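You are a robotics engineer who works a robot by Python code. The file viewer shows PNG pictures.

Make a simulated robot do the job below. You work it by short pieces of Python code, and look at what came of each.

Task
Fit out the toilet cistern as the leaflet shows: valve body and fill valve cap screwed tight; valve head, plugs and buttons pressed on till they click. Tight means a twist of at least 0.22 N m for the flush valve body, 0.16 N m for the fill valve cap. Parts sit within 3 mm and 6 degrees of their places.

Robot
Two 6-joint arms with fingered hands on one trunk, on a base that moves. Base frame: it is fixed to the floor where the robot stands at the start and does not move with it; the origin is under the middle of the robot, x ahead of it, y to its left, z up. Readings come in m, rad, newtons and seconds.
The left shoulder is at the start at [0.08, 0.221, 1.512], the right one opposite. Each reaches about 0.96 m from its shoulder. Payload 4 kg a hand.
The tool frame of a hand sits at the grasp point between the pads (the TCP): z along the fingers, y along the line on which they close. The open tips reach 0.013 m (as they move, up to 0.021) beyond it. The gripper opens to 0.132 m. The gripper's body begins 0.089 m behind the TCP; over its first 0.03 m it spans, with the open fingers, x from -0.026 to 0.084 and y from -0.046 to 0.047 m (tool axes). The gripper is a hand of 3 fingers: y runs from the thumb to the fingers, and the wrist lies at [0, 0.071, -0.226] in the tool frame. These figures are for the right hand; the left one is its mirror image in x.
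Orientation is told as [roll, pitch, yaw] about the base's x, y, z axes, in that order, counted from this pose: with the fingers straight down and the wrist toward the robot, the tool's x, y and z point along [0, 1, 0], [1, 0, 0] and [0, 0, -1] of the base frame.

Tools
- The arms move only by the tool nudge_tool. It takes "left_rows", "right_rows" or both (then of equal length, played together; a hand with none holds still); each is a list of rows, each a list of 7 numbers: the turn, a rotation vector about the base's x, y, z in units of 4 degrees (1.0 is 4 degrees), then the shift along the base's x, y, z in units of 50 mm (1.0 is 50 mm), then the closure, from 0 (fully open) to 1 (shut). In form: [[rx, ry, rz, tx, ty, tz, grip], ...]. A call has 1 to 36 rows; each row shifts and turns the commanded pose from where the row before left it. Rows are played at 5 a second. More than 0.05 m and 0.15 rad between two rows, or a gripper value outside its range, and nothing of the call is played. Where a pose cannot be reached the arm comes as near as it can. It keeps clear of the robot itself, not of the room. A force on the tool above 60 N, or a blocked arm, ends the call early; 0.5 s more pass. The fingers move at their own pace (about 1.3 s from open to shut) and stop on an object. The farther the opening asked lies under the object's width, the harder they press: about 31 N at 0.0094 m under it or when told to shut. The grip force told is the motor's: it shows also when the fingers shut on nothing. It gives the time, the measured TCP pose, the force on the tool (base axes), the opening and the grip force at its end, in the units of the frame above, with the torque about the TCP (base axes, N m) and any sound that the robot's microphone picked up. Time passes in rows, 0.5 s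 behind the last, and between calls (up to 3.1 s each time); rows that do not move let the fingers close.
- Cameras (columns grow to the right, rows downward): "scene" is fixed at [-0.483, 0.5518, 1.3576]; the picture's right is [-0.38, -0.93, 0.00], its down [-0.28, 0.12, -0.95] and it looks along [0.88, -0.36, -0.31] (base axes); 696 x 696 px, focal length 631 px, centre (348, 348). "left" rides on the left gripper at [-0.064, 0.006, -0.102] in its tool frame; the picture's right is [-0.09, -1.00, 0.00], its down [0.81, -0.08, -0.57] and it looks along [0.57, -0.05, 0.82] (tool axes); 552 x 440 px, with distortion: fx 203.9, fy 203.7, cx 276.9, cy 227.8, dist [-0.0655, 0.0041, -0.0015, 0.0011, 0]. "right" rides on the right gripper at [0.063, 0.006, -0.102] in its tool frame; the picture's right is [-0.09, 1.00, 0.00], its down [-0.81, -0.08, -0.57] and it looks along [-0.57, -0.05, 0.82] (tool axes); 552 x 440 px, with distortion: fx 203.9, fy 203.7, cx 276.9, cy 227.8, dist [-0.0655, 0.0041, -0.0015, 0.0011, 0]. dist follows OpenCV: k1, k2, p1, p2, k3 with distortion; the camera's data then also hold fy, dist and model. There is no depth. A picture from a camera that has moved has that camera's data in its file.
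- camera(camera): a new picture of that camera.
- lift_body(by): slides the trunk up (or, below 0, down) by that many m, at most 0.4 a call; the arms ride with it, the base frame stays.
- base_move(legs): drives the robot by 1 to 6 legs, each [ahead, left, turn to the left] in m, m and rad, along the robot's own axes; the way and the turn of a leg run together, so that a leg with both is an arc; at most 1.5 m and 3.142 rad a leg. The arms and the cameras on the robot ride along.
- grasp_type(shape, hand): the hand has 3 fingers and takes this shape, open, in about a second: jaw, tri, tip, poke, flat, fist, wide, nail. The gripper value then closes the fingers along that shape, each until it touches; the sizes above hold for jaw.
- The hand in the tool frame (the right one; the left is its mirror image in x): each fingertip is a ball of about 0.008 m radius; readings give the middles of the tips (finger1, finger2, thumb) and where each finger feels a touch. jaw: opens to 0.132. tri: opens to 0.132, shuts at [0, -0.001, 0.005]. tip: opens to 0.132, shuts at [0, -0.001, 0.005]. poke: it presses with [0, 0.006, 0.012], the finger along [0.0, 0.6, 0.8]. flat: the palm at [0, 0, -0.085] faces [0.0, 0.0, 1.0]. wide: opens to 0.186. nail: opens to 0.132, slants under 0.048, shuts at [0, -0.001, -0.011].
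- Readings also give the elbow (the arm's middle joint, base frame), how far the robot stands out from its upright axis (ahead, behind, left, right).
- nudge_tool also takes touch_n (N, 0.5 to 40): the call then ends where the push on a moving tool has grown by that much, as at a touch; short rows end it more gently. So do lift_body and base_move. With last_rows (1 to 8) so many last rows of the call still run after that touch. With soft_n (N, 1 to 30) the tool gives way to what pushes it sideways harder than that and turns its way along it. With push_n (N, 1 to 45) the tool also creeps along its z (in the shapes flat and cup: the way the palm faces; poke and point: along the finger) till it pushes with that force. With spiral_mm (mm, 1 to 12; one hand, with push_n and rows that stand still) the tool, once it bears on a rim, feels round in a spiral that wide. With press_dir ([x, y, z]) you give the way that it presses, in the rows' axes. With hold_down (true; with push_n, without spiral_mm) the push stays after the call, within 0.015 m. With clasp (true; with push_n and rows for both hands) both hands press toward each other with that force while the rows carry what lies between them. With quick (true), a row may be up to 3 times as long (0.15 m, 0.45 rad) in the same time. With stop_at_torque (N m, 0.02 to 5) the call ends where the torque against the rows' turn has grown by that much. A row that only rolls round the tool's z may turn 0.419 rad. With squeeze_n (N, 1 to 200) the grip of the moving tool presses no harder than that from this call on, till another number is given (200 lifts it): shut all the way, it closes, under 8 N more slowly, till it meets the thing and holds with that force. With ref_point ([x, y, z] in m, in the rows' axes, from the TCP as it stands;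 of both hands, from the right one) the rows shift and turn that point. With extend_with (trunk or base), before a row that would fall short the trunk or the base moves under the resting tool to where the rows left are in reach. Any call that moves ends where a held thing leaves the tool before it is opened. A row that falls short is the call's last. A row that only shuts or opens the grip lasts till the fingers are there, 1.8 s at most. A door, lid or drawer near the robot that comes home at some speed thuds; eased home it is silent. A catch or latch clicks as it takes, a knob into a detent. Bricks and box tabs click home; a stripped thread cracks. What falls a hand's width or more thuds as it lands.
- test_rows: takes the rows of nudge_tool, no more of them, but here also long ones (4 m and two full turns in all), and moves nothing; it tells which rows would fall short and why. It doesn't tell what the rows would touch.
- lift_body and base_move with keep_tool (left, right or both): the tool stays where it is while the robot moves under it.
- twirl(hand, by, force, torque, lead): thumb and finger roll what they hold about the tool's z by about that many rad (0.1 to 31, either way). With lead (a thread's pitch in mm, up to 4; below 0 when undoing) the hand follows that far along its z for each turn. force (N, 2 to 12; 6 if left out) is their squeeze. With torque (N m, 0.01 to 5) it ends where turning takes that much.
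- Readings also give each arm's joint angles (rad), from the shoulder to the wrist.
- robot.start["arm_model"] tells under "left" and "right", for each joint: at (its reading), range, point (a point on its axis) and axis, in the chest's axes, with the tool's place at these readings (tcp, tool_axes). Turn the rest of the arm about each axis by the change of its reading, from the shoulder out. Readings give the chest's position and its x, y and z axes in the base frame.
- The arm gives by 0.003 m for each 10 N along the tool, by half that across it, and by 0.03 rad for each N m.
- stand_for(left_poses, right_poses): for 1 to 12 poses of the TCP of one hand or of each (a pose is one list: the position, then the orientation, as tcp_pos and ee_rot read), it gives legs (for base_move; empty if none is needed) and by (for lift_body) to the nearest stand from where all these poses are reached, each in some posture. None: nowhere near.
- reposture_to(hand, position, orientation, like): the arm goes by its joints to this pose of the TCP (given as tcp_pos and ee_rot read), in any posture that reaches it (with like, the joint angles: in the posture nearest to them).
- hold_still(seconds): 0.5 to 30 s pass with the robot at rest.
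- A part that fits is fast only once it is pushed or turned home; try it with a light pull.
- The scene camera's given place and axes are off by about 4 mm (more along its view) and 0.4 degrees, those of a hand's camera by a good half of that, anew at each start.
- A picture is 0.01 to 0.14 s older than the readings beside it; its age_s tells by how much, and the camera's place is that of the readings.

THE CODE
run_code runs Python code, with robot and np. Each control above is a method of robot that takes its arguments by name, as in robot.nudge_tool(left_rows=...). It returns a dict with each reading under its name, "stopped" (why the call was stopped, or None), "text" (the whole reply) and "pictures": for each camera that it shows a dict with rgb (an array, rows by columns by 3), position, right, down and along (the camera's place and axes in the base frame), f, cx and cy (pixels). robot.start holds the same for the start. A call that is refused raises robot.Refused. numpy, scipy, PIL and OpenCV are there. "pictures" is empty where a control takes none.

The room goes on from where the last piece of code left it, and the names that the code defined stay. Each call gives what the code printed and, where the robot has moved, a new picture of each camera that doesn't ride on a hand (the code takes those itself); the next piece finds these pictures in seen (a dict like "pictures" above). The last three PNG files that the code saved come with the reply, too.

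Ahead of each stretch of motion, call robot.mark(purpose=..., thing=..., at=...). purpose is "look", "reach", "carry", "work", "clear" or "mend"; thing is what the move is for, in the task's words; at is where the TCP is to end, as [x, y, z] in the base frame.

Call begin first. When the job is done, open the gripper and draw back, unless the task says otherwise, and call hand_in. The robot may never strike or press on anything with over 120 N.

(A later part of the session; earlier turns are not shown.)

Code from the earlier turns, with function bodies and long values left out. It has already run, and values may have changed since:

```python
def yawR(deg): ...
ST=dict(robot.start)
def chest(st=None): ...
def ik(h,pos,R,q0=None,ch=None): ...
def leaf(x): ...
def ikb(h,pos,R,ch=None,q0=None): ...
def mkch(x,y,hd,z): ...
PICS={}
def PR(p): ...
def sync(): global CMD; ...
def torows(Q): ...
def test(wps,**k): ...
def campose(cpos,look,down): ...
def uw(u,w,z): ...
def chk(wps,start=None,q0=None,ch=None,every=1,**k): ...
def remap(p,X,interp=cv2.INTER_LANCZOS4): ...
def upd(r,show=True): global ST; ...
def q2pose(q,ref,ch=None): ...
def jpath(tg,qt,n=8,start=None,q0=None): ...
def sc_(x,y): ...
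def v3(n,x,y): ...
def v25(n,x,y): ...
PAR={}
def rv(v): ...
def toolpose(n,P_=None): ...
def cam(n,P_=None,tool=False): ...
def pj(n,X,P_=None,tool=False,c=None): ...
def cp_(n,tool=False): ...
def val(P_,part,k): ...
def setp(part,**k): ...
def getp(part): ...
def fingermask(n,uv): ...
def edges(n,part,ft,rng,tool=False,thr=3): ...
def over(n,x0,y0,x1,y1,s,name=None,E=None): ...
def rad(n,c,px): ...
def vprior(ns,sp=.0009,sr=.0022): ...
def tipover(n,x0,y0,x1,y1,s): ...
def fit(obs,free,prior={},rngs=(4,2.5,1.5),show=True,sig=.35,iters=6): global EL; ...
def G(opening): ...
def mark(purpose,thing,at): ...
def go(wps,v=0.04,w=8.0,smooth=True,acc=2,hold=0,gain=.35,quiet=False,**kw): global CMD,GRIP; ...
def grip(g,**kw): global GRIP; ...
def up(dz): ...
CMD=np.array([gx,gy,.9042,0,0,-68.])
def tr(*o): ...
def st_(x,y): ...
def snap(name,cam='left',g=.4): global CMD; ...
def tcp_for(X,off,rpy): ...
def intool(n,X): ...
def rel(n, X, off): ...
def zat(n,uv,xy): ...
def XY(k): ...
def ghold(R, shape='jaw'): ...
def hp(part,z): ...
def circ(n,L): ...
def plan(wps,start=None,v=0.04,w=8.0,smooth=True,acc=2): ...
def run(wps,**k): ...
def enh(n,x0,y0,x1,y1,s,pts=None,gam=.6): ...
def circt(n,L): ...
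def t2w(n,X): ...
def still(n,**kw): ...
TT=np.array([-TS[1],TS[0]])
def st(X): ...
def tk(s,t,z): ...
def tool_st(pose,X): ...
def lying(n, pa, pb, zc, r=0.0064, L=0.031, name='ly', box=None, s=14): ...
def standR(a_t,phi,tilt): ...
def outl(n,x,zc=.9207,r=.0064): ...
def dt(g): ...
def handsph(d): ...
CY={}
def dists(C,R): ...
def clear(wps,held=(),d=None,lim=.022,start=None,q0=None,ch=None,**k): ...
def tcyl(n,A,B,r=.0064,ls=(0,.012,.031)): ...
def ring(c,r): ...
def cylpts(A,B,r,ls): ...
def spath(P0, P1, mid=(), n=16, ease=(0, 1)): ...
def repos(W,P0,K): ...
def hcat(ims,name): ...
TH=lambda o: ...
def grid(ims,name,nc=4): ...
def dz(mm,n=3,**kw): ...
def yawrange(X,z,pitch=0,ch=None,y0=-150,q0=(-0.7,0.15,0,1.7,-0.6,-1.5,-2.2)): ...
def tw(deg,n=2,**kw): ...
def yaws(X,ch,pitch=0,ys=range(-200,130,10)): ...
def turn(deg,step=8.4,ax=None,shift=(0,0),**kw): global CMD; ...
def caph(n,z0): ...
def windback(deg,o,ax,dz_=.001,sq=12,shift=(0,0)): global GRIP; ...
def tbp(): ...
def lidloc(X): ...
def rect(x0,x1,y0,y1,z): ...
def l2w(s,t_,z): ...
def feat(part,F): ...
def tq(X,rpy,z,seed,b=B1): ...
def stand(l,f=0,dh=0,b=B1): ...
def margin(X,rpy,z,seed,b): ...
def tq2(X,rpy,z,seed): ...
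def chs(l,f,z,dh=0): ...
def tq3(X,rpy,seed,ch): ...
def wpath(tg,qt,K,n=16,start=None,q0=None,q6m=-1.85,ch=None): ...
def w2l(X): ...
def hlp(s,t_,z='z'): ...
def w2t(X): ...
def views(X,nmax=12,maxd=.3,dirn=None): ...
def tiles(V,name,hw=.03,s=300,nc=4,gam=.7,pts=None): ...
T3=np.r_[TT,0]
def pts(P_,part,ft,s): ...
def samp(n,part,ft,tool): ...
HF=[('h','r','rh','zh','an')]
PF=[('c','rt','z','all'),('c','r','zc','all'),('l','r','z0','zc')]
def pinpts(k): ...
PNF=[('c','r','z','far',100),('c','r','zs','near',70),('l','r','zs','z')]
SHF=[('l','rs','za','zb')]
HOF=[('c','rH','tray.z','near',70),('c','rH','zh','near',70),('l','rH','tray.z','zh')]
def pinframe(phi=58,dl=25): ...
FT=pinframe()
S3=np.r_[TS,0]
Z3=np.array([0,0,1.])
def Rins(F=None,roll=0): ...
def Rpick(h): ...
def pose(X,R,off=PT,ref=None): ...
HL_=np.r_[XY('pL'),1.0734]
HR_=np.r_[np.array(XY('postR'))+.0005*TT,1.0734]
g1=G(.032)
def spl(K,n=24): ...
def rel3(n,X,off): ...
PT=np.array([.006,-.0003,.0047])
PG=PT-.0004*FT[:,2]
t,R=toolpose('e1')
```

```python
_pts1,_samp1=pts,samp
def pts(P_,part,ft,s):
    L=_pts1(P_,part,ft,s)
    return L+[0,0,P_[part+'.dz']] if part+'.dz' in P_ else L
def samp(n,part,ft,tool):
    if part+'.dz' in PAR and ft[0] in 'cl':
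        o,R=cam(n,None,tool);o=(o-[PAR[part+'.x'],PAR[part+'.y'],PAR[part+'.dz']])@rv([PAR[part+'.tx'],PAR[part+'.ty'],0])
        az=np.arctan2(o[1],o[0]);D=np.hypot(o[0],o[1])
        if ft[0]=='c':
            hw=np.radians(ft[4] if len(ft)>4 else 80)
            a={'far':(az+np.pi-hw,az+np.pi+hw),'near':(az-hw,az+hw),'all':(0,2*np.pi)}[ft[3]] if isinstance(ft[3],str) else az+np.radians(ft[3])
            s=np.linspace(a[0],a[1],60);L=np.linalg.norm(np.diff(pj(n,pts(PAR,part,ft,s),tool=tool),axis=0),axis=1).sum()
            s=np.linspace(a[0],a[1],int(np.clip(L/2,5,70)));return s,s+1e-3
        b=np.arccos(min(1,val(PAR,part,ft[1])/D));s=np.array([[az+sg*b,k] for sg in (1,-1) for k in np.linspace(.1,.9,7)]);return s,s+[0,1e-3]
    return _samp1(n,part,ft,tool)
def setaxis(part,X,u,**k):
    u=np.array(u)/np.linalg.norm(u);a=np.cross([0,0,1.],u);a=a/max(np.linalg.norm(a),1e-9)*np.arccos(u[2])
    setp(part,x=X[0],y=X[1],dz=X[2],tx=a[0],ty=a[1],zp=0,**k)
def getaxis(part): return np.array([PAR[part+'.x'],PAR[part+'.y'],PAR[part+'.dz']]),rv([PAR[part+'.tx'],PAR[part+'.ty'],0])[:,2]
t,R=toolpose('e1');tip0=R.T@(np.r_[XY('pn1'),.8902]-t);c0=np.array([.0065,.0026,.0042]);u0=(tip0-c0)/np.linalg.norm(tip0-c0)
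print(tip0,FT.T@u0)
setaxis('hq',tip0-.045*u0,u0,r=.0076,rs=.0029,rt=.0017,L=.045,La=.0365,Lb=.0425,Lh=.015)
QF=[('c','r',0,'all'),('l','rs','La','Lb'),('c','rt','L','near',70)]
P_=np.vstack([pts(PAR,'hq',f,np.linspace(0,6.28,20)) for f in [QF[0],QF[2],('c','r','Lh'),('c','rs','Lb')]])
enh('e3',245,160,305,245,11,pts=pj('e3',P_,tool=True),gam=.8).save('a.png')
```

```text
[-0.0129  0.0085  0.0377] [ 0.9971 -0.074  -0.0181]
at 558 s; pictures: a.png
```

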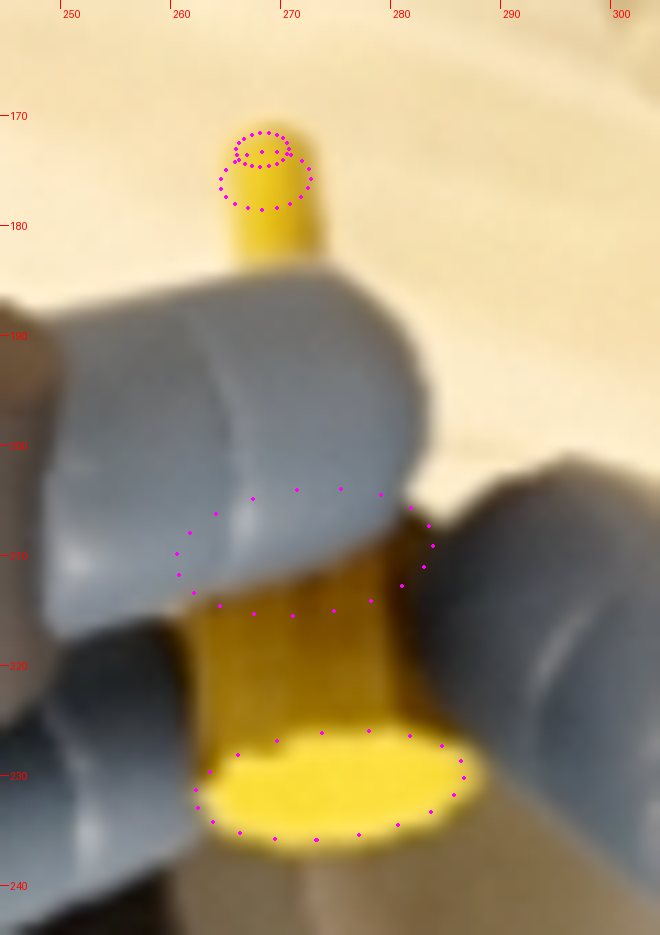

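```python
def fitpin(n,sp=.0007,sa=.025,L=.0452):
    PICS[n]['automask']=False;g=getp('hq')
    E,res=fit([(n,'hq',QF,True)],['hq.r','hq.rs'],{'hq.x':(g['x'],sp),'hq.y':(g['y'],sp),'hq.dz':(g['dz'],sp),'hq.tx':(g['tx'],sa),'hq.ty':(g['ty'],sa),'hq.L':(L,.0004)},rngs=(2,1.5))
    PICS[n]['automask']=True
    X,u=getaxis('hq');print('end',X.round(4),'tip',(X+PAR['hq.L']*u).round(4),'axis in pin frame, deg',np.degrees(FT.T@u).round(1));return E
setp('hq',rt=.0021)
E=fitpin('e3')
over('e3',245,160,305,245,9,'a.png')
def Rfor(u,roll=0):
    v=FT[:,1]-u*(u@FT[:,1]);v/=np.linalg.norm(v);return Rins(np.array([u,v,np.cross(u,v)]).T,roll)
X,u=getaxis('hq');tip=X+PAR['hq.L']*u
RI=Rfor(u,-2)
print('tips over the axis, mm',[((RI@(np.array(x)-tip))[2]*1e3).round(1) for x in ST['left_fingertips']])
AP=pose(HL_-.022*T3+[0,0,.002],RI,tip);print(AP)
HP=[(X+u*l,r) for l,r in ((.003,.008),(.012,.008),(.025,.003),(.035,.003),(.043,.003))]
K=[list(CMD),[.425,.24,1.03,15,9,125],[.41,.09,1.11,-22,-6,108],list(AP+np.r_[-.012*TT,.018,4,1,0]),list(AP)]
W=spl(K);clear(W,held=HP,d=.0115,lim=.04)
```

```text
rms 0.22 n 47
  hq r=0.0078(0.2) rs=0.0029(0.1) x=0.0094(0.4) y=0.0012(0.2) dz=-0.0010(0.5) tx=-0.1567(5.6) ty=-0.5197(12.5) L=0.0453(0.4)
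end [ 0.0094  0.0012 -0.001 ] tip [-0.013   0.0079  0.0378] axis in pin frame, deg [57.1 -4.2 -1.2]
tips over the axis, mm [np.float64(17.2), np.float64(-1.0), np.float64(1.9)]
[  0.4494  -0.0644   1.0819 -56.9624 -19.3014  98.837 ]
  clear: {'pin1': (0, 0.0), 'tank': (0, 1.0), 'postL': (11, 1.0), 'pin1H': (30, 0.0)} ik err 0.0 q4min 1.11 q6 -1.89 q7 1.88 2.03 rows 16
at 558 s; pictures: a.png
```

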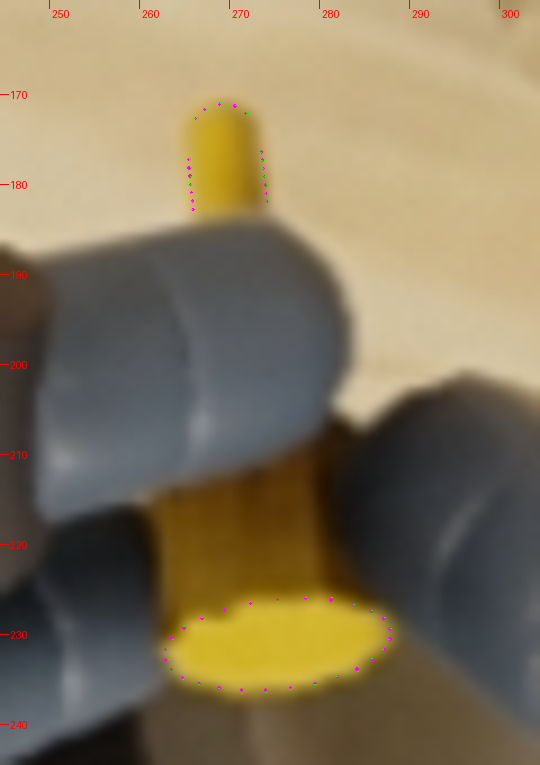

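```python
CY.pop('pin1',None)
RI=Rfor(u,0)
C_,R_=handsph(.013);zz=((C_+[0,.0025,0]-tip)@RI.T)[:,2]-R_;print((zz*1e3).round(1))
AP=pose(HL_-.020*T3+[0,0,.0045],RI,tip);print(AP)
K=[list(CMD),[.425,.24,1.03,15,9,125],[.41,.09,1.11,-22,-6,108],list(AP+np.r_[-.010*TT,.018,4,1,0]),list(AP)]
W=spl(K);clear(W,held=HP,d=.0115,lim=.04)
mark('carry','yellow pin',pose(HL_+.012*T3,RI,tip))
run(W,v=.035,w=7)
p=snap('e4');snap('e4s',cam='scene')
setp('pL',z0=1.067)
PP=np.vstack([pts(PAR,'pL',f,np.linspace(0,6.28,24)) for f in HF+PF[:2]])
hcat([enh('e4',0,0,552,440,2,gam=.9),enh('e4',235,130,315,245,8,pts=pj('e4',PP),gam=.8)],'a.png')
```

```text
[ 10.4  24.   34.9  43.2  51.8  -8.3   5.3  16.2  24.6  33.1  -8.4  -5.8  -0.7   1.8  16.2  42.9  28.4  39.8  53.1  76.2  98.9 103.3  97. ]
[  0.4514  -0.064    1.0843 -56.6235 -21.276   98.7195]
  clear: {'tank': (3, 1.0), 'postL': (9, 1.0), 'pin1H': (30, 0.0)} ik err 0.0 q4min 1.11 q6 -1.89 q7 1.88 2.01 rows 16
t 562.5 pos [ 0.4514 -0.0635  1.0836] rpy [-56.49 -21.54  98.72] F [0.1, -0.3, -0.3] M [0.03, 0.0, -0.01] open 0.0077 gf 10.2 | stopped: None | left joints allow a turn about the tool's z of: [1.571, -0.524]
   touch [None, [0.0094, 0.0087, 0.0049], [0.003, -0.0055, 0.0037]]
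   err mm [ 0.   0.5 -0.7] deg [0.25 0.16 0.05] q [-1.007, -0.241, 0.0, 2.042, -0.278, -0.946, 1.983] chest z 1.5573
  snap e4 cam-derived - cmd [ 1.2  0.2 -1.1] [ 0.25  0.04 -0.03]
at 562 s; pictures: scene, a.png
```

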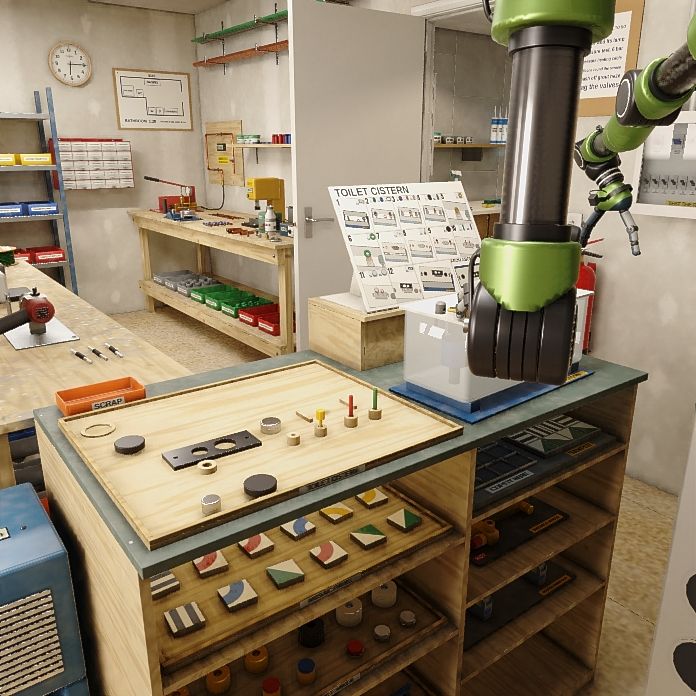

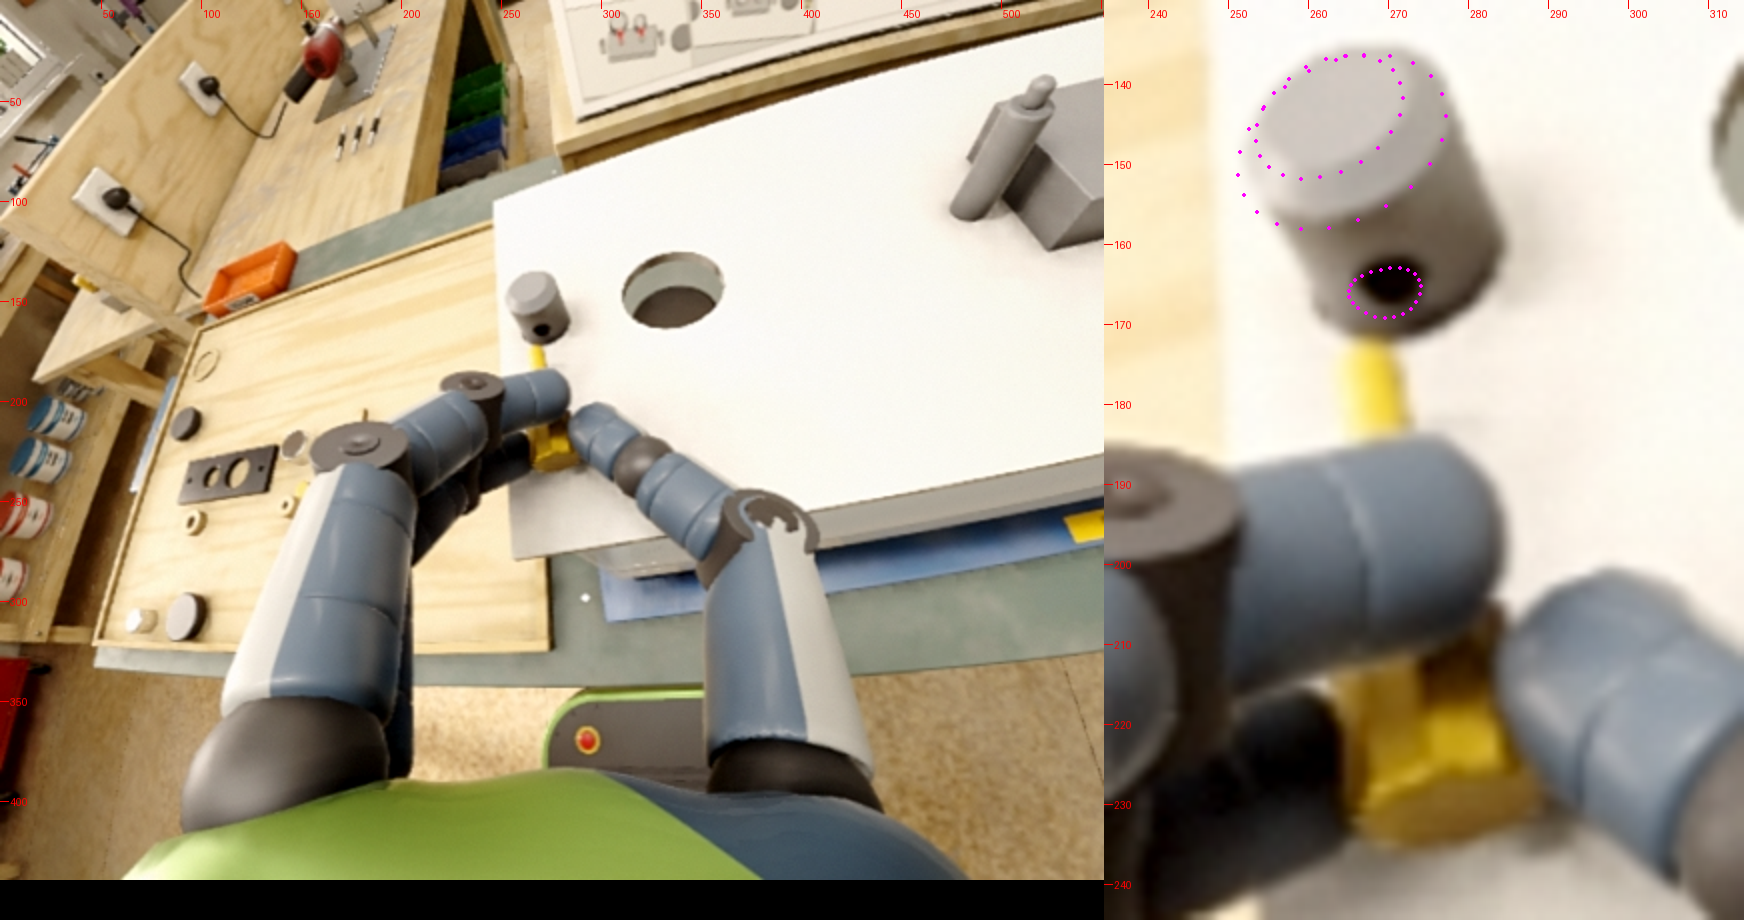

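```python
E1=fitpin('e4',sp=.001,sa=.04)
mid=.5*(HL_[:2]+HR_[:2]);ex=HR_[:2]-HL_[:2]
setp('lw',x=mid[0],y=mid[1],a=np.arctan2(ex[1],ex[0]),z=1.0650,z2=1.061,bz=1.0846,tx=0,ty=0,zp=1.065)
def lw(s,t_,z='z'): return pts(PAR,'lw',('s',(s,t_,z),(s,t_,z)),np.array([0.]))[0]
setp('wH1',x=lw(-.1346,0)[0],y=lw(-.1346,0)[1],r=.0187,z=1.065)
setp('pL',zl=1.065,z0=1.067)
PF2=[('c','rt','z','all'),('c','r','zc','all'),('l','r','z0','zc'),('c','r','zl','near',70)]
LE=[('s',('-hl','-hw','z'),('-hl','hw','z')),('s',('-hl','hw','z'),(0,'hw','z')),('s',('-hl','-hw','z'),(0,'-hw','z'))]
fit([('e4','pL',PF2[1:3]+HF)],[],vprior(['e4'],.0012,.002),rngs=(3,2,1.5))
E,res=fit([('e4','pL',PF2+HF),('e4','lw',LE),('e4','wH1',[('c','r','z','near',100)])],[],{**vprior(['e4'],.0015,.002),'pL.zl':(1.065,.001),'lw.z':(1.065,.0005),'lw.x':(mid[0],.0005),'lw.y':(mid[1],.0005),'lw.a':(PAR['lw.a'],.003),'wH1.x':(PAR['wH1.x'],.0005),'wH1.y':(PAR['wH1.y'],.0005)},rngs=(2,1.5))
hcat([over('e4',240,128,300,243,8,E=E+E1),over('e4',230,20,552,300,3,E=E)],'a.png')
def pinrel(n,H):
    t,R=toolpose(n);X,u=getaxis('hq');tp=t+R@(X+PAR['hq.L']*u)-H;uw=R@u
    print('tip from hole centre (right, ahead, up) mm',(np.array([tp@S3,tp@T3,tp[2]])*1e3).round(1),'axis (right, up) deg',np.degrees([uw@S3,uw[2]]).round(1))
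pinrel('e4',HL_)
```

```text
rms 0.37 n 36
  hq r=0.0077(0.3) rs=0.0022(0.1) x=0.0092(0.6) y=0.0008(0.4) dz=-0.0008(0.8) tx=-0.1749(10.9) ty=-0.5079(18.4) L=0.0452(0.4)
end [ 0.0092  0.0008 -0.0008] tip [-0.0126  0.0083  0.038 ] axis in pin frame, deg [57.2 -3.1 -1.4]
rms 0.3 n 83
  v.e4 0=-0.0017(0.5) 1=-0.0000(0.4) 2=0.0005(0.6) 3=-0.0000(2.0) 4=0.0000(2.0) 5=0.0001(2.0)
rms 0.29 n 207
  v.e4 0=-0.0009(0.3) 1=0.0004(0.2) 2=-0.0003(0.4) 3=-0.0005(1.7) 4=0.0007(1.8) 5=-0.0000(1.8)
  pL zl=1.0651(0.3)
  lw z=1.0656(0.3) x=0.5633(0.4) y=-0.2168(0.2) a=-1.2584(2.0)
  wH1 x=0.5225(0.2) y=-0.0886(0.2)
tip from hole centre (right, ahead, up) mm [ -1.1 -20.    3.3] axis (right, up) deg [-1.2 -0.3]
at 562 s; pictures: a.png
```

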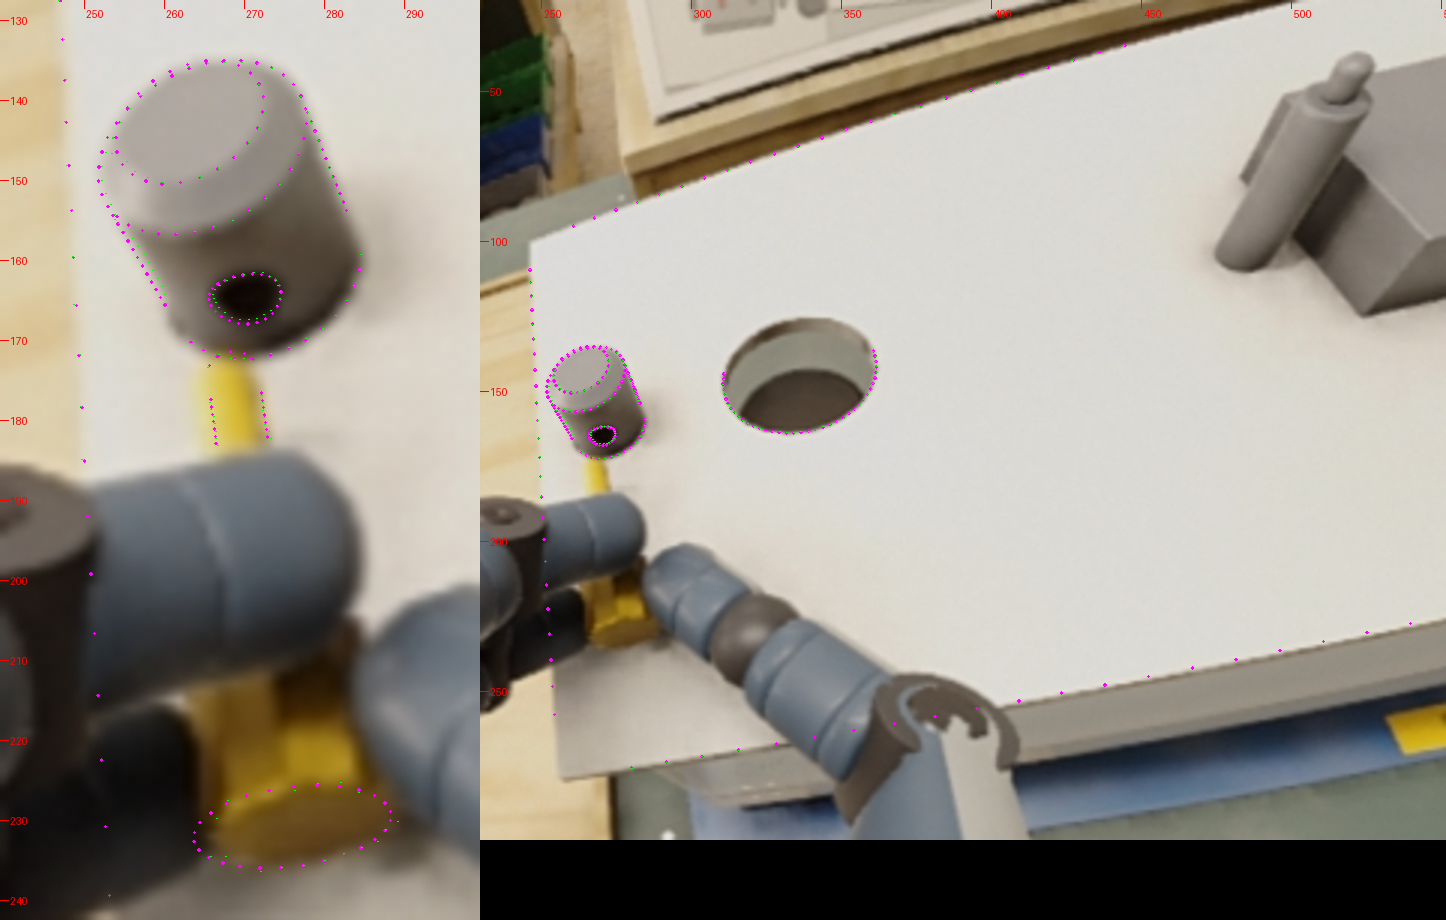

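```python
def chroma(n,w=(.5,.5,-1.)):
    p=dict(PICS[n]);a=p['rgb'].astype(float);y=a@np.array(w);p['rgb']=np.repeat(np.clip(y,0,255)[...,None],3,2).astype('uint8');p.pop('_g',None);PICS[n+'y']=p
    for i in range(6): PAR[f'v.{n}y.{i}']=PAR.get(f'v.{n}.{i}',0.)
    return n+'y'
setp('hq',rs=.0029)
E1=fitpin(chroma('e4'),sp=.001,sa=.04)
pinrel('e4',HL_)
over('e4y',245,160,305,245,9,'a.png')
```

```text
rms 0.37 n 39
  hq r=0.0071(0.3) rs=0.0022(0.1) x=0.0092(0.6) y=0.0002(0.3) dz=-0.0005(0.8) tx=-0.1994(8.6) ty=-0.4854(15.6) L=0.0451(0.4)
end [ 0.0092  0.0002 -0.0005] tip [-0.0117  0.0088  0.0385] axis in pin frame, deg [57.2 -1.3 -2. ]
tip from hole centre (right, ahead, up) mm [ -1.9 -20.    2.5] axis (right, up) deg [-2.9 -0.9]
at 562 s; pictures: a.png
```

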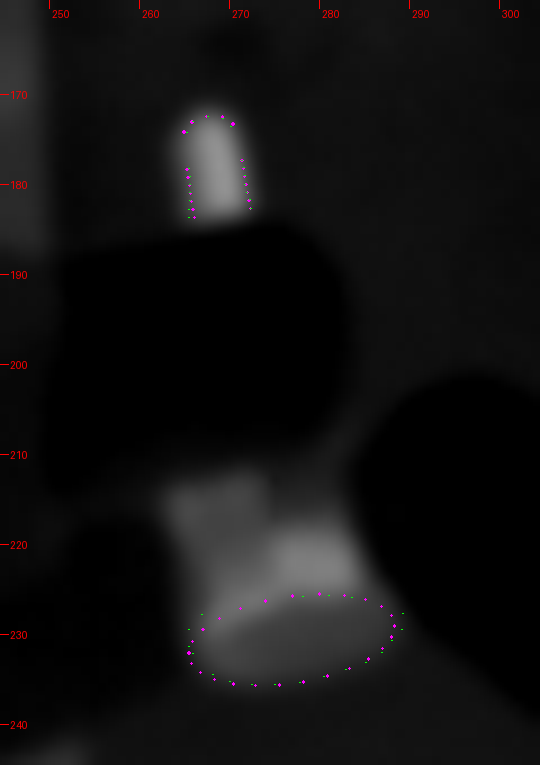

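```python
def adj(off,d,rot=(0,0,0)):
    """commanded pose after shifting the tool point off by d and turning about it (rotation vector, deg)"""
    R0=PR(CMD);return list(pose(CMD[:3]+R0@np.array(off)+np.array(d),rv(np.radians(rot))@R0,np.array(off),ref=CMD[5]))
X,u=getaxis('hq');tip=X+PAR['hq.L']*u
go([adj(tip,.0021*S3+.007*T3-.0024*Z3,(0,0,-2.7))],v=.005,w=1.5,acc=0,hold=1,gain=0)
def look_pin(n,post,H,extra=[]):
    snap(n,g=0)
    fit([(n,post,PF2[1:3]+HF)],[],vprior([n],.0012,.002),rngs=(3,2,1.5),show=False)
    E,res=fit([(n,post,PF2[:3]+HF)]+[(n,k,f) for k,f in extra],[],vprior([n],.0012,.002),rngs=(2,1.5))
    E1=fitpin(chroma(n),sp=.0007,sa=.03)
    for e in E1: e['n']=n
    pinrel(n,H);return hcat([over(n,240,133,305,243,9,E=E+E1),enh(n,240,133,305,243,9,gam=.9)],'a.png')
EXL=[('lw',LE),('wH1',[('c','r','z','near',100)])]
look_pin('e5','pL',HL_,EXL)
```

```text
t 563.5 pos [ 0.4578 -0.0627  1.081 ] rpy [-56.49 -21.49  95.74] F [-0.7, 0.1, 0.2] M [0.02, -0.01, -0.01] open 0.0076 gf 10.4 | stopped: None | left joints allow a turn about the tool's z of: [1.745, -0.698]
   touch [None, [0.0085, 0.0087, 0.0062], [0.0032, -0.0057, 0.0042]]
   err mm [-0.5 -0.7 -0.4] deg [ 0.2   0.14 -0.23] q [-0.963, -0.248, 0.0, 2.042, -0.192, -0.92, 1.871] chest z 1.5573
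  snap e5 cam-derived - cmd [-0.9  0.4 -0.6] [ 0.36  0.06 -0.32]
rms 0.29 n 195
  v.e5 0=0.0003(0.1) 1=-0.0001(0.1) 2=-0.0000(0.2) 3=0.0001(1.6) 4=0.0009(1.3) 5=0.0010(1.4)
rms 0.35 n 41
  hq r=0.0070(0.2) rs=0.0024(0.1) x=0.0091(0.4) y=-0.0001(0.2) dz=-0.0005(0.6) tx=-0.2137(7.9) ty=-0.4954(13.5) L=0.0452(0.4)
end [ 0.0091 -0.0001 -0.0005] tip [-0.0122  0.0091  0.0383] axis in pin frame, deg [57.3 -0.9 -1.1]
tip from hole centre (right, ahead, up) mm [  0.6 -12.5   0.8] axis (right, up) deg [-0.5  0. ]
at 564 s; pictures: scene, a.png
```

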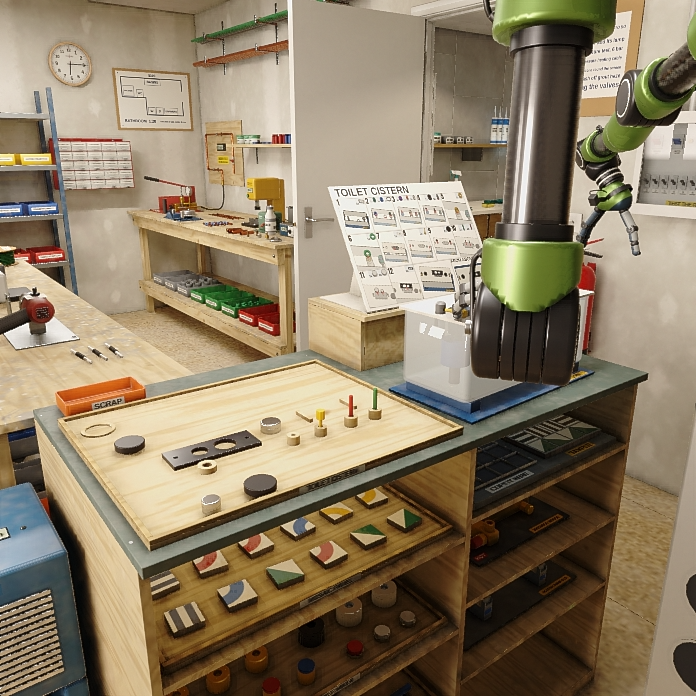

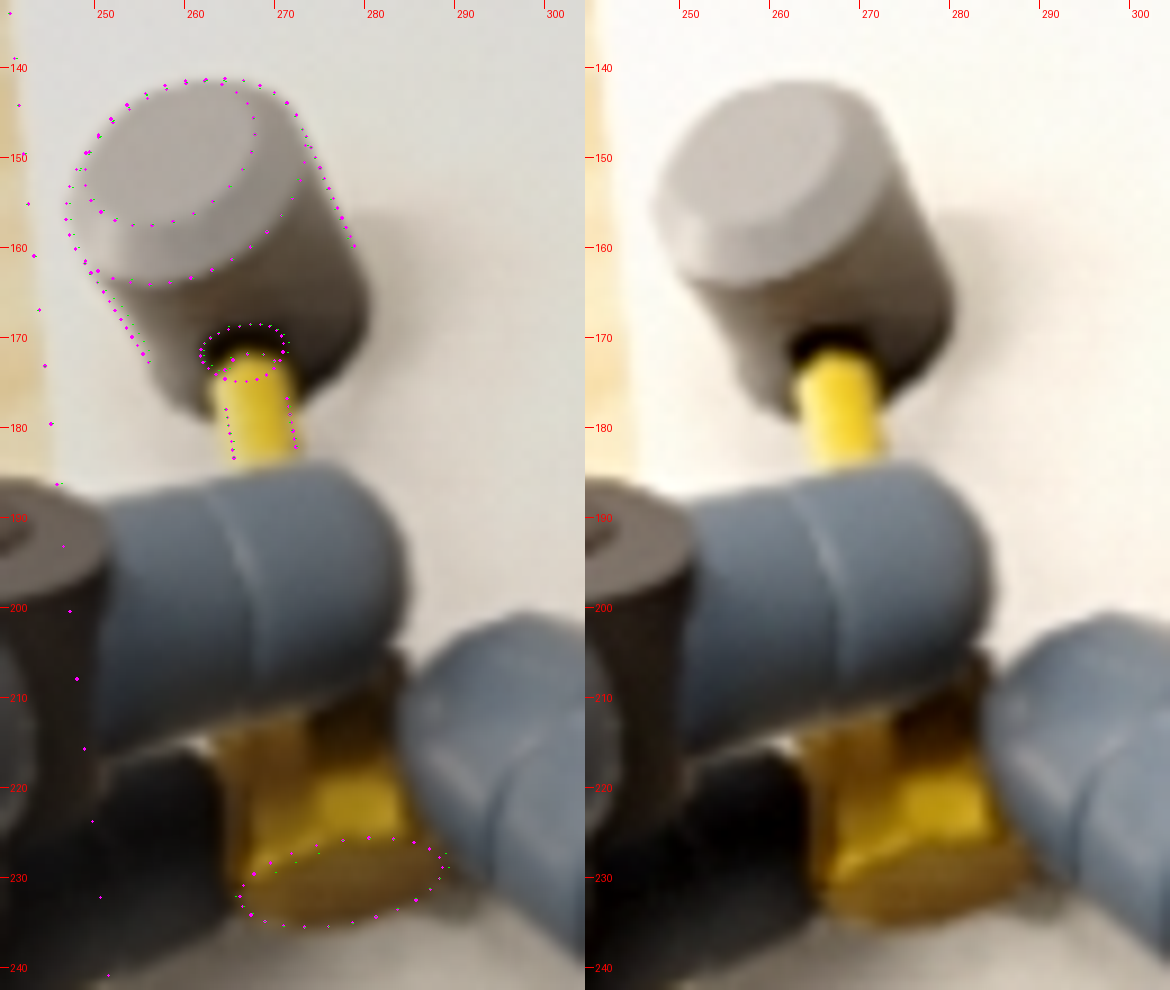

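```python
mark('work','yellow pin',CMD[:3]+.024*T3)
a=CMD[:3]+.002*T3-.0005*Z3
go([list(a),list(a+.022*T3)],v=.002,acc=0,gain=0,touch_n=2.5)
snap('e6',g=0)
hcat([enh('e6',240,133,305,243,9,gam=.9)],'a.png')
t,R=toolpose('e6');t5,_=toolpose('e5');print((t-t5)@T3)
```

```text
t 566.8 pos [ 0.4785 -0.0548  1.0806] rpy [-56.49 -21.49  95.74] F [0.8, -0.6, 0.4] M [-0.01, -0.01, -0.01] open 0.0077 gf 10.2 | stopped: stopped in row 13 (left hand): the force on the tool changed by as much as was asked; the commanded pose now lies on the row's line, as far along as the tool got | left joints allow a turn about the tool's z of: [1.92, -0.698] stopped in row 13 (left hand): the force on the tool changed by as much as was asked; the commanded pose now lies on the row's line, as far along as the tool got
   touch [None, [0.0094, 0.0089, 0.0049], [0.0026, -0.0061, 0.0051]]
  snap e6 cam-derived - cmd [ 0.3  0.2 -1. ] [ 0.27  0.15 -0.29]
0.021840329018041622
at 567 s; pictures: scene, a.png
```

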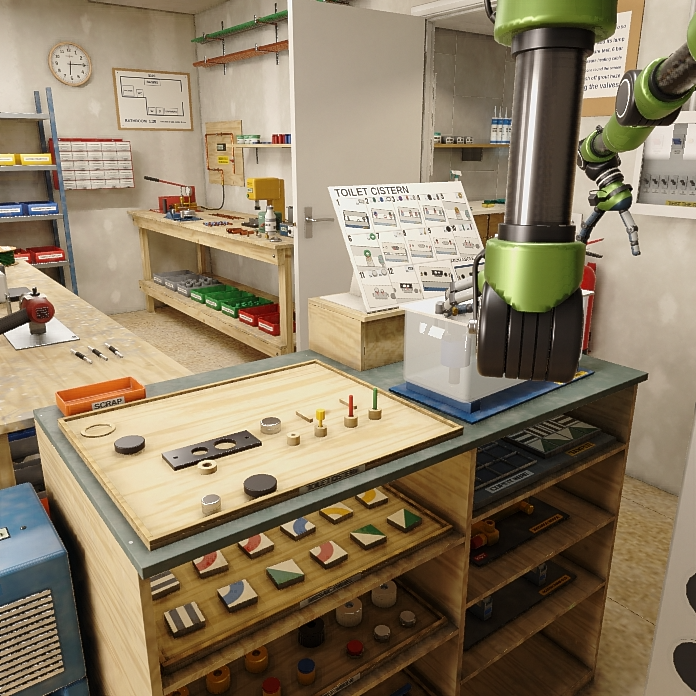

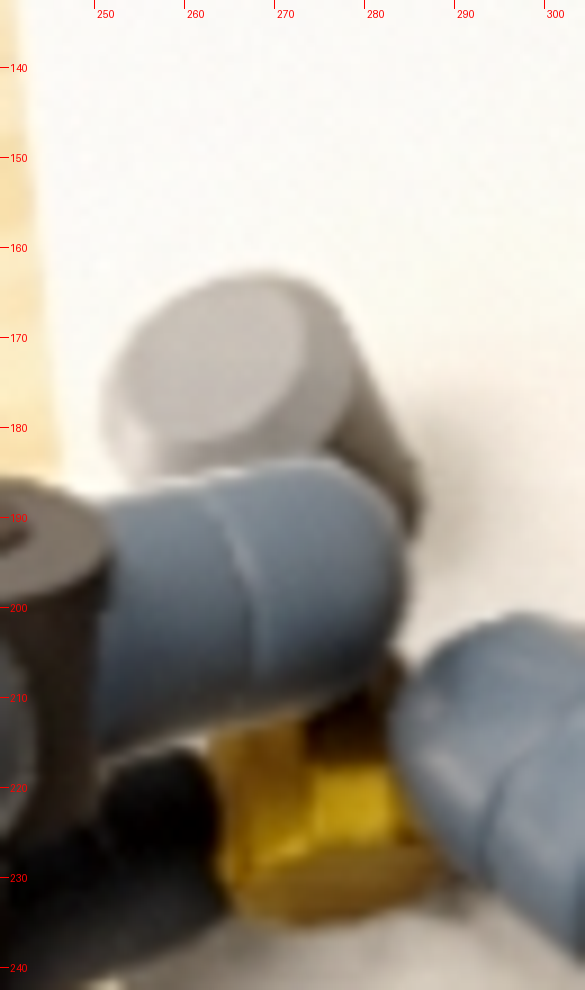

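```python
X,u=getaxis('hq');t,R=toolpose('e6');END=t+R@X;print('end face from hole',((END-HL_)@np.array([S3,T3,Z3]).T*1e3).round(1))
g2=G(.016);TH=np.array([0,-.018,.004])
go([list(CMD[:3]+.0015*Z3)+list(CMD[3:])+[g2]],v=.002,acc=0,hold=1,gain=0)
print(ST['left_fingertips'])
E0=HL_+((END-HL_)@T3)*T3
th=t+R@TH+.0015*Z3
d=E0-.0125*T3+.003*Z3-th;print((d@np.array([S3,T3,Z3]).T*1e3).round(1))
a=CMD[:3].copy()
go([list(a+(d@T3)*T3*.9+d[2]*Z3),list(a+d)],v=.01,gain=0)
snap('e7',g=0)
E,res=fit([('e7','pL',PF2[:3])]+[('e7',k,f) for k,f in EXL],[],vprior(['e7'],.0012,.002),rngs=(3,2,1.5))
t,R=toolpose('e7');print('thumb from hole',((t+R@np.array(ST['left_fingertips'][2])-HL_)@np.array([S3,T3,Z3]).T*1e3).round(1))
def pinw(H,gap):
    e=H-(.010+gap+.015)*T3;return np.vstack([cylpts(e,e+T3,.0078,[0,.015])[::2],cylpts(e,e+T3,.003,[.045])[::3]])
enh('e7',245,133,335,243,9,pts=pj('e7',pinw(HL_,.0107)),gam=.9).save('a.png')
```

```text
end face from hole [  1.2 -35.9   0.1]
t 567.8 pos [ 0.4781 -0.0558  1.0829] rpy [-56.61 -21.6   95.8 ] F [0.5, 0.4, 2.1] M [-0.01, -0.01, 0.06] open 0.0175 gf 0.1 | stopped: None | left joints allow a turn about the tool's z of: [1.92, -0.698]
   touch [None, None, [0.005, -0.0168, 0.0127]]
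   err mm [-0.6 -0.4  0.5] deg [ 0.32  0.05 -0.22] q [-0.902, -0.218, 0.0, 2.018, -0.133, -0.916, 1.798] chest z 1.5573
[[-0.0119, 0.0097, 0.0024], [0.0122, 0.0179, 0.0048], [0.0, -0.0165, 0.0029]]
[-21.2 -17.2   3.2]
t 569.8 pos [ 0.4562 -0.0415  1.0861] rpy [-56.49 -21.66  95.74] F [0.7, 0.0, 0.1] M [0.02, -0.04, 0.01] open 0.0192 gf 0.0 | stopped: None | left joints allow a turn about the tool's z of: [1.745, -0.698]
   err mm [ 0.4 -0.9  0.4] deg [ 0.37  0.16 -0.23] q [-0.909, -0.288, 0.0, 2.087, -0.14, -0.916, 1.806] chest z 1.5573
  snap e7 cam-derived - cmd [-0.6 -0.2 -0.8] [ 0.29  0.2  -0.21]
rms 0.29 n 188
  v.e7 0=-0.0001(0.1) 1=-0.0001(0.1) 2=-0.0006(0.2) 3=-0.0003(1.6) 4=0.0008(1.4) 5=0.0004(1.4)
thumb from hole [ -0.2 -49.2   2.8]
at 570 s; pictures: scene, a.png
```

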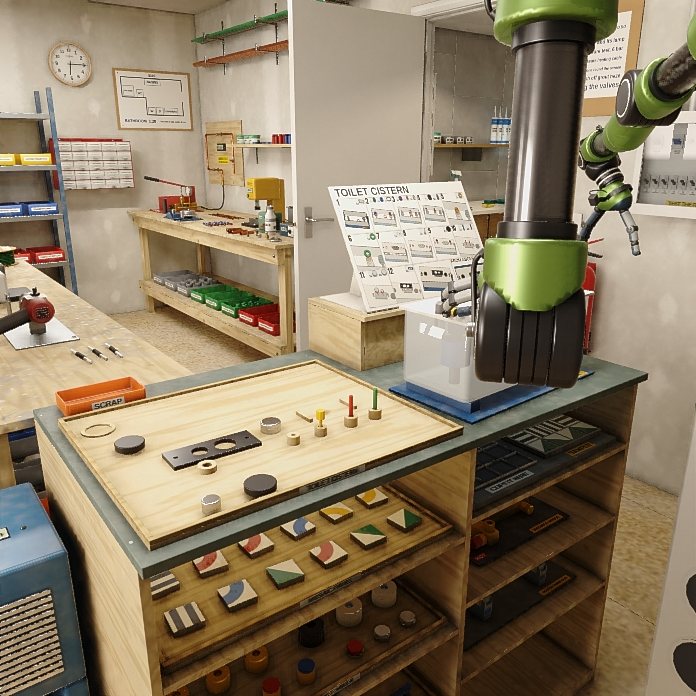

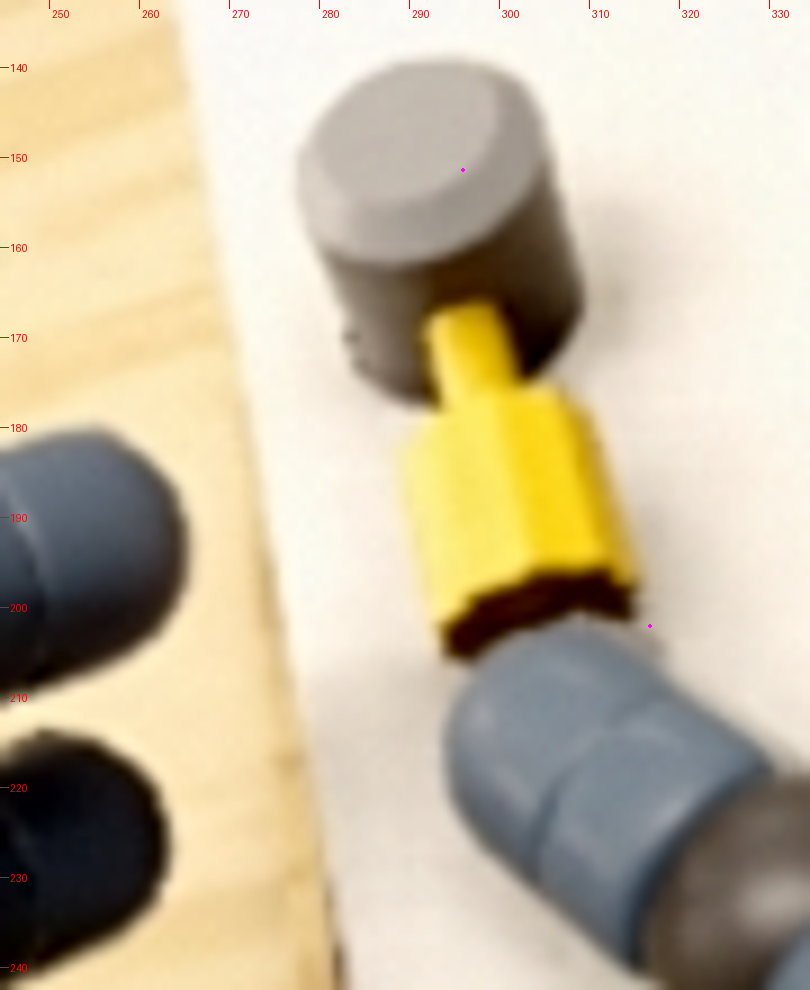

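```python
mark('work','yellow pin',CMD[:3]+.017*T3)
go([list(CMD[:3]+.020*T3)],v=.002,acc=0,gain=0,touch_n=4)
snap('e8',g=0)
E,res=fit([('e8','pL',PF2[:3])]+[('e8',k,f) for k,f in EXL],[],vprior(['e8'],.0012,.002),rngs=(3,2,1.5))
t,R=toolpose('e8');print('thumb from hole',((t+R@np.array(ST['left_fingertips'][2])-HL_)@np.array([S3,T3,Z3]).T*1e3).round(1))
def circ(c,a,r,n=24):
    b=np.cross(a,[0,0,1.]);b/=np.linalg.norm(b);d=np.cross(a,b);s=np.linspace(0,6.283,n)[:,None];return c+r*(np.cos(s)*b+np.sin(s)*d)
def pinw(H,gap):
    e=H-(.010+gap+.015)*T3;return np.vstack([circ(e,T3,.0078),circ(e+.015*T3,T3,.0078),circ(e+.045*T3,T3,.002,8)])
hcat([enh('e8',255,143,335,233,9,pts=pj('e8',pinw(HL_,0)),gam=.9),enh('e8',255,143,335,233,9,gam=.9)],'a.png')
```

```text
t 572.2 pos [ 0.4672 -0.0381  1.0866] rpy [-56.49 -21.6   95.68] F [-3.2, -1.4, 0.9] M [-0.01, 0.02, -0.09] open 0.0177 gf 0.1 | stopped: stopped in row 9 (left hand): the force on the tool changed by as much as was asked; the commanded pose now lies on the row's line, as far along as the tool got | left joints allow a turn about the tool's z of: [1.92, -0.698] stopped in row 9 (left hand): the force on the tool changed by as much as was asked; the commanded pose now lies on the row's line, as far along as the tool got
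   touch [None, None, [-0.0051, -0.0191, 0.0153]]
  snap e8 cam-derived - cmd [ 1.2 -0.8 -1.1] [ 0.34  0.1  -0.4 ]
rms 0.31 n 191
  v.e8 0=-0.0007(0.1) 1=0.0004(0.1) 2=0.0001(0.2) 3=-0.0005(1.6) 4=0.0007(1.3) 5=0.0002(1.4)
thumb from hole [  0.3 -36.9   2.9]
at 572 s; pictures: scene, a.png
```

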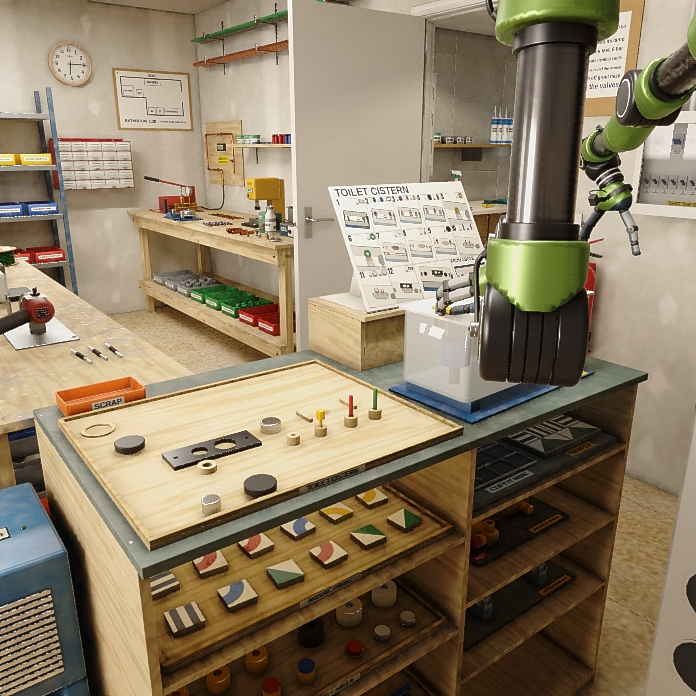

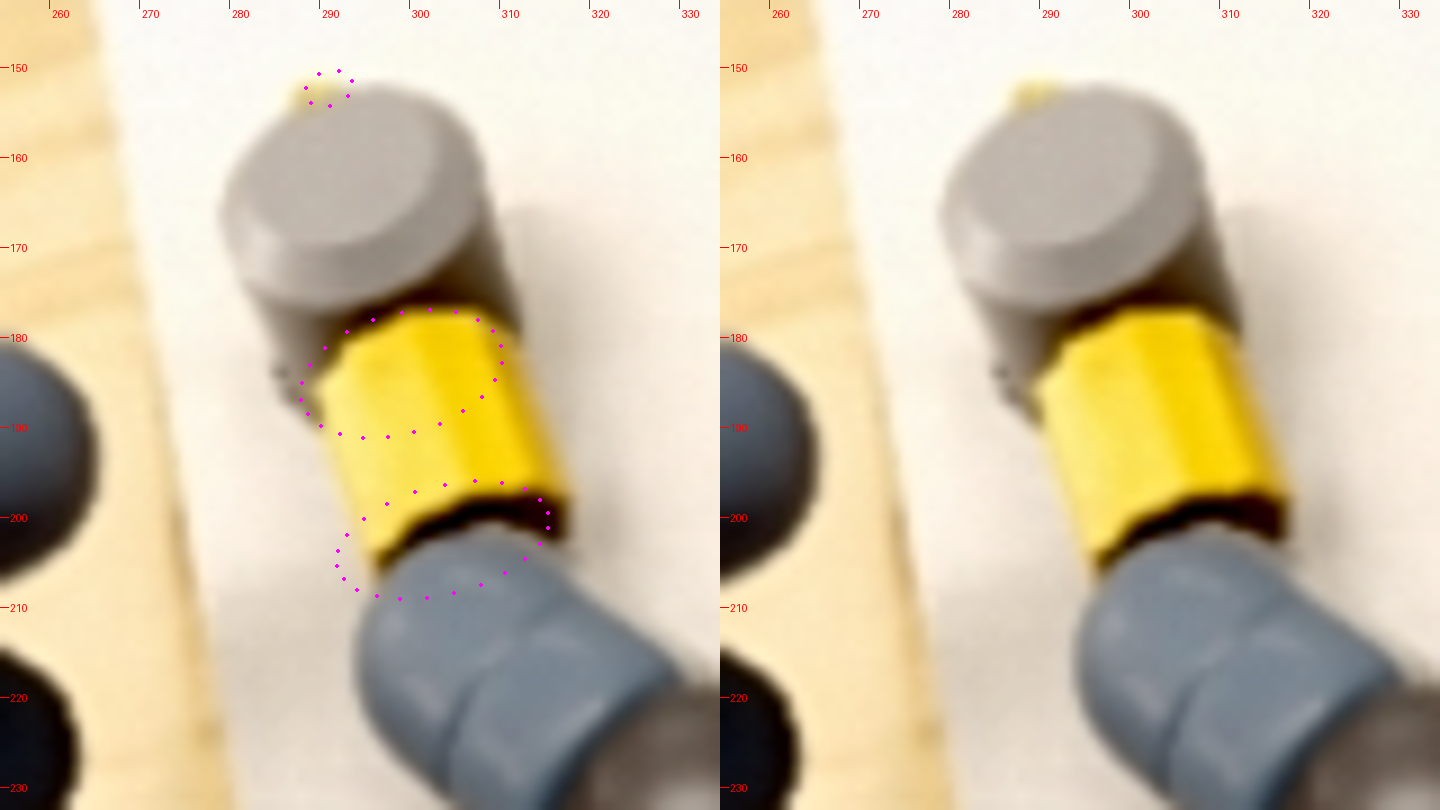

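```python
CY['pinL']=[*(HL_-.0175*T3)[:2],.010,1.065,1.082]
PT2=np.array([.0063,.0015,.0045])
PK=pose([*XY('pn2'),.9297],Rpick(245),PT2);PRE=PK.copy();PRE[2]+=.025
S0=CMD.copy()
K=[list(S0)+[g2],list(S0+np.r_[-.018*TT,.012,0,0,0])+[g2],[.42,.03,1.11,-30,-10,104,g1],[.435,.17,1.04,15,8,124,g1],[PRE[0],PRE[1]-.004,.985,*PRE[3:],g1],list(PRE)+[g1]]
W=spl(K);clear(W+[list(PK)],lim=.03)
mark('reach','yellow pin',PK)
run(W)
p=snap('e9');snap('e9s',cam='scene')
E,res=fit([('e9','pn2',PNF+SHF+HOF),('e9','pn1',HOF)],[],vprior(['e9'],.0015,.003),rngs=(3,2,1.5))
hcat([over('e9',210,115,340,225,7),enh('e9s',420,290,475,330,14,gam=1.2)],'a.png')
t,R=toolpose('e9');print(t+R@PT2,XY('pn2'))
```

```text
clear: {'pinL': (0, 0.0), 'tank': (4, 0.0), 'pin2': (7, 0.96), 'pin2H': (9, 1.0), 'pin1H': (13, 1.0), 'tray': (17, 1.0), 'postL': (17, 0.0), 'table': (27, 1.0)} ik err 0.0 q4min 1.01 q6 -1.81 q7 1.75 2.08 rows 18
t 576.1 pos [0.4541 0.2258 0.9549] rpy [ 29.45  12.83 133.27] F [0.0, -0.3, -0.2] M [-0.05, 0.0, -0.02] open 0.0342 gf 0.0 | stopped: None | left joints allow a turn about the tool's z of: [0.524, -1.047]
   err mm [ 1.3  0.8 -0.9] deg [ 0.13  0.02 -0.14] q [0.304, 0.3, 0.0, 1.154, 1.004, -1.735, 1.922] chest z 1.5572
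  snap e9 cam-derived - cmd [ 1.  -0.1 -1.3] [ 0.14 -0.   -0.13]
rms 0.39 n 193
  v.e9 0=-0.0018(0.2) 1=-0.0009(0.2) 2=0.0010(0.2) 3=-0.0012(2.5) 4=-0.0003(2.5) 5=-0.0006(2.3)
[0.4452 0.2197 0.955 ] [0.4463424665890141, 0.22062194561374623]
at 576 s; pictures: scene, a.png
```

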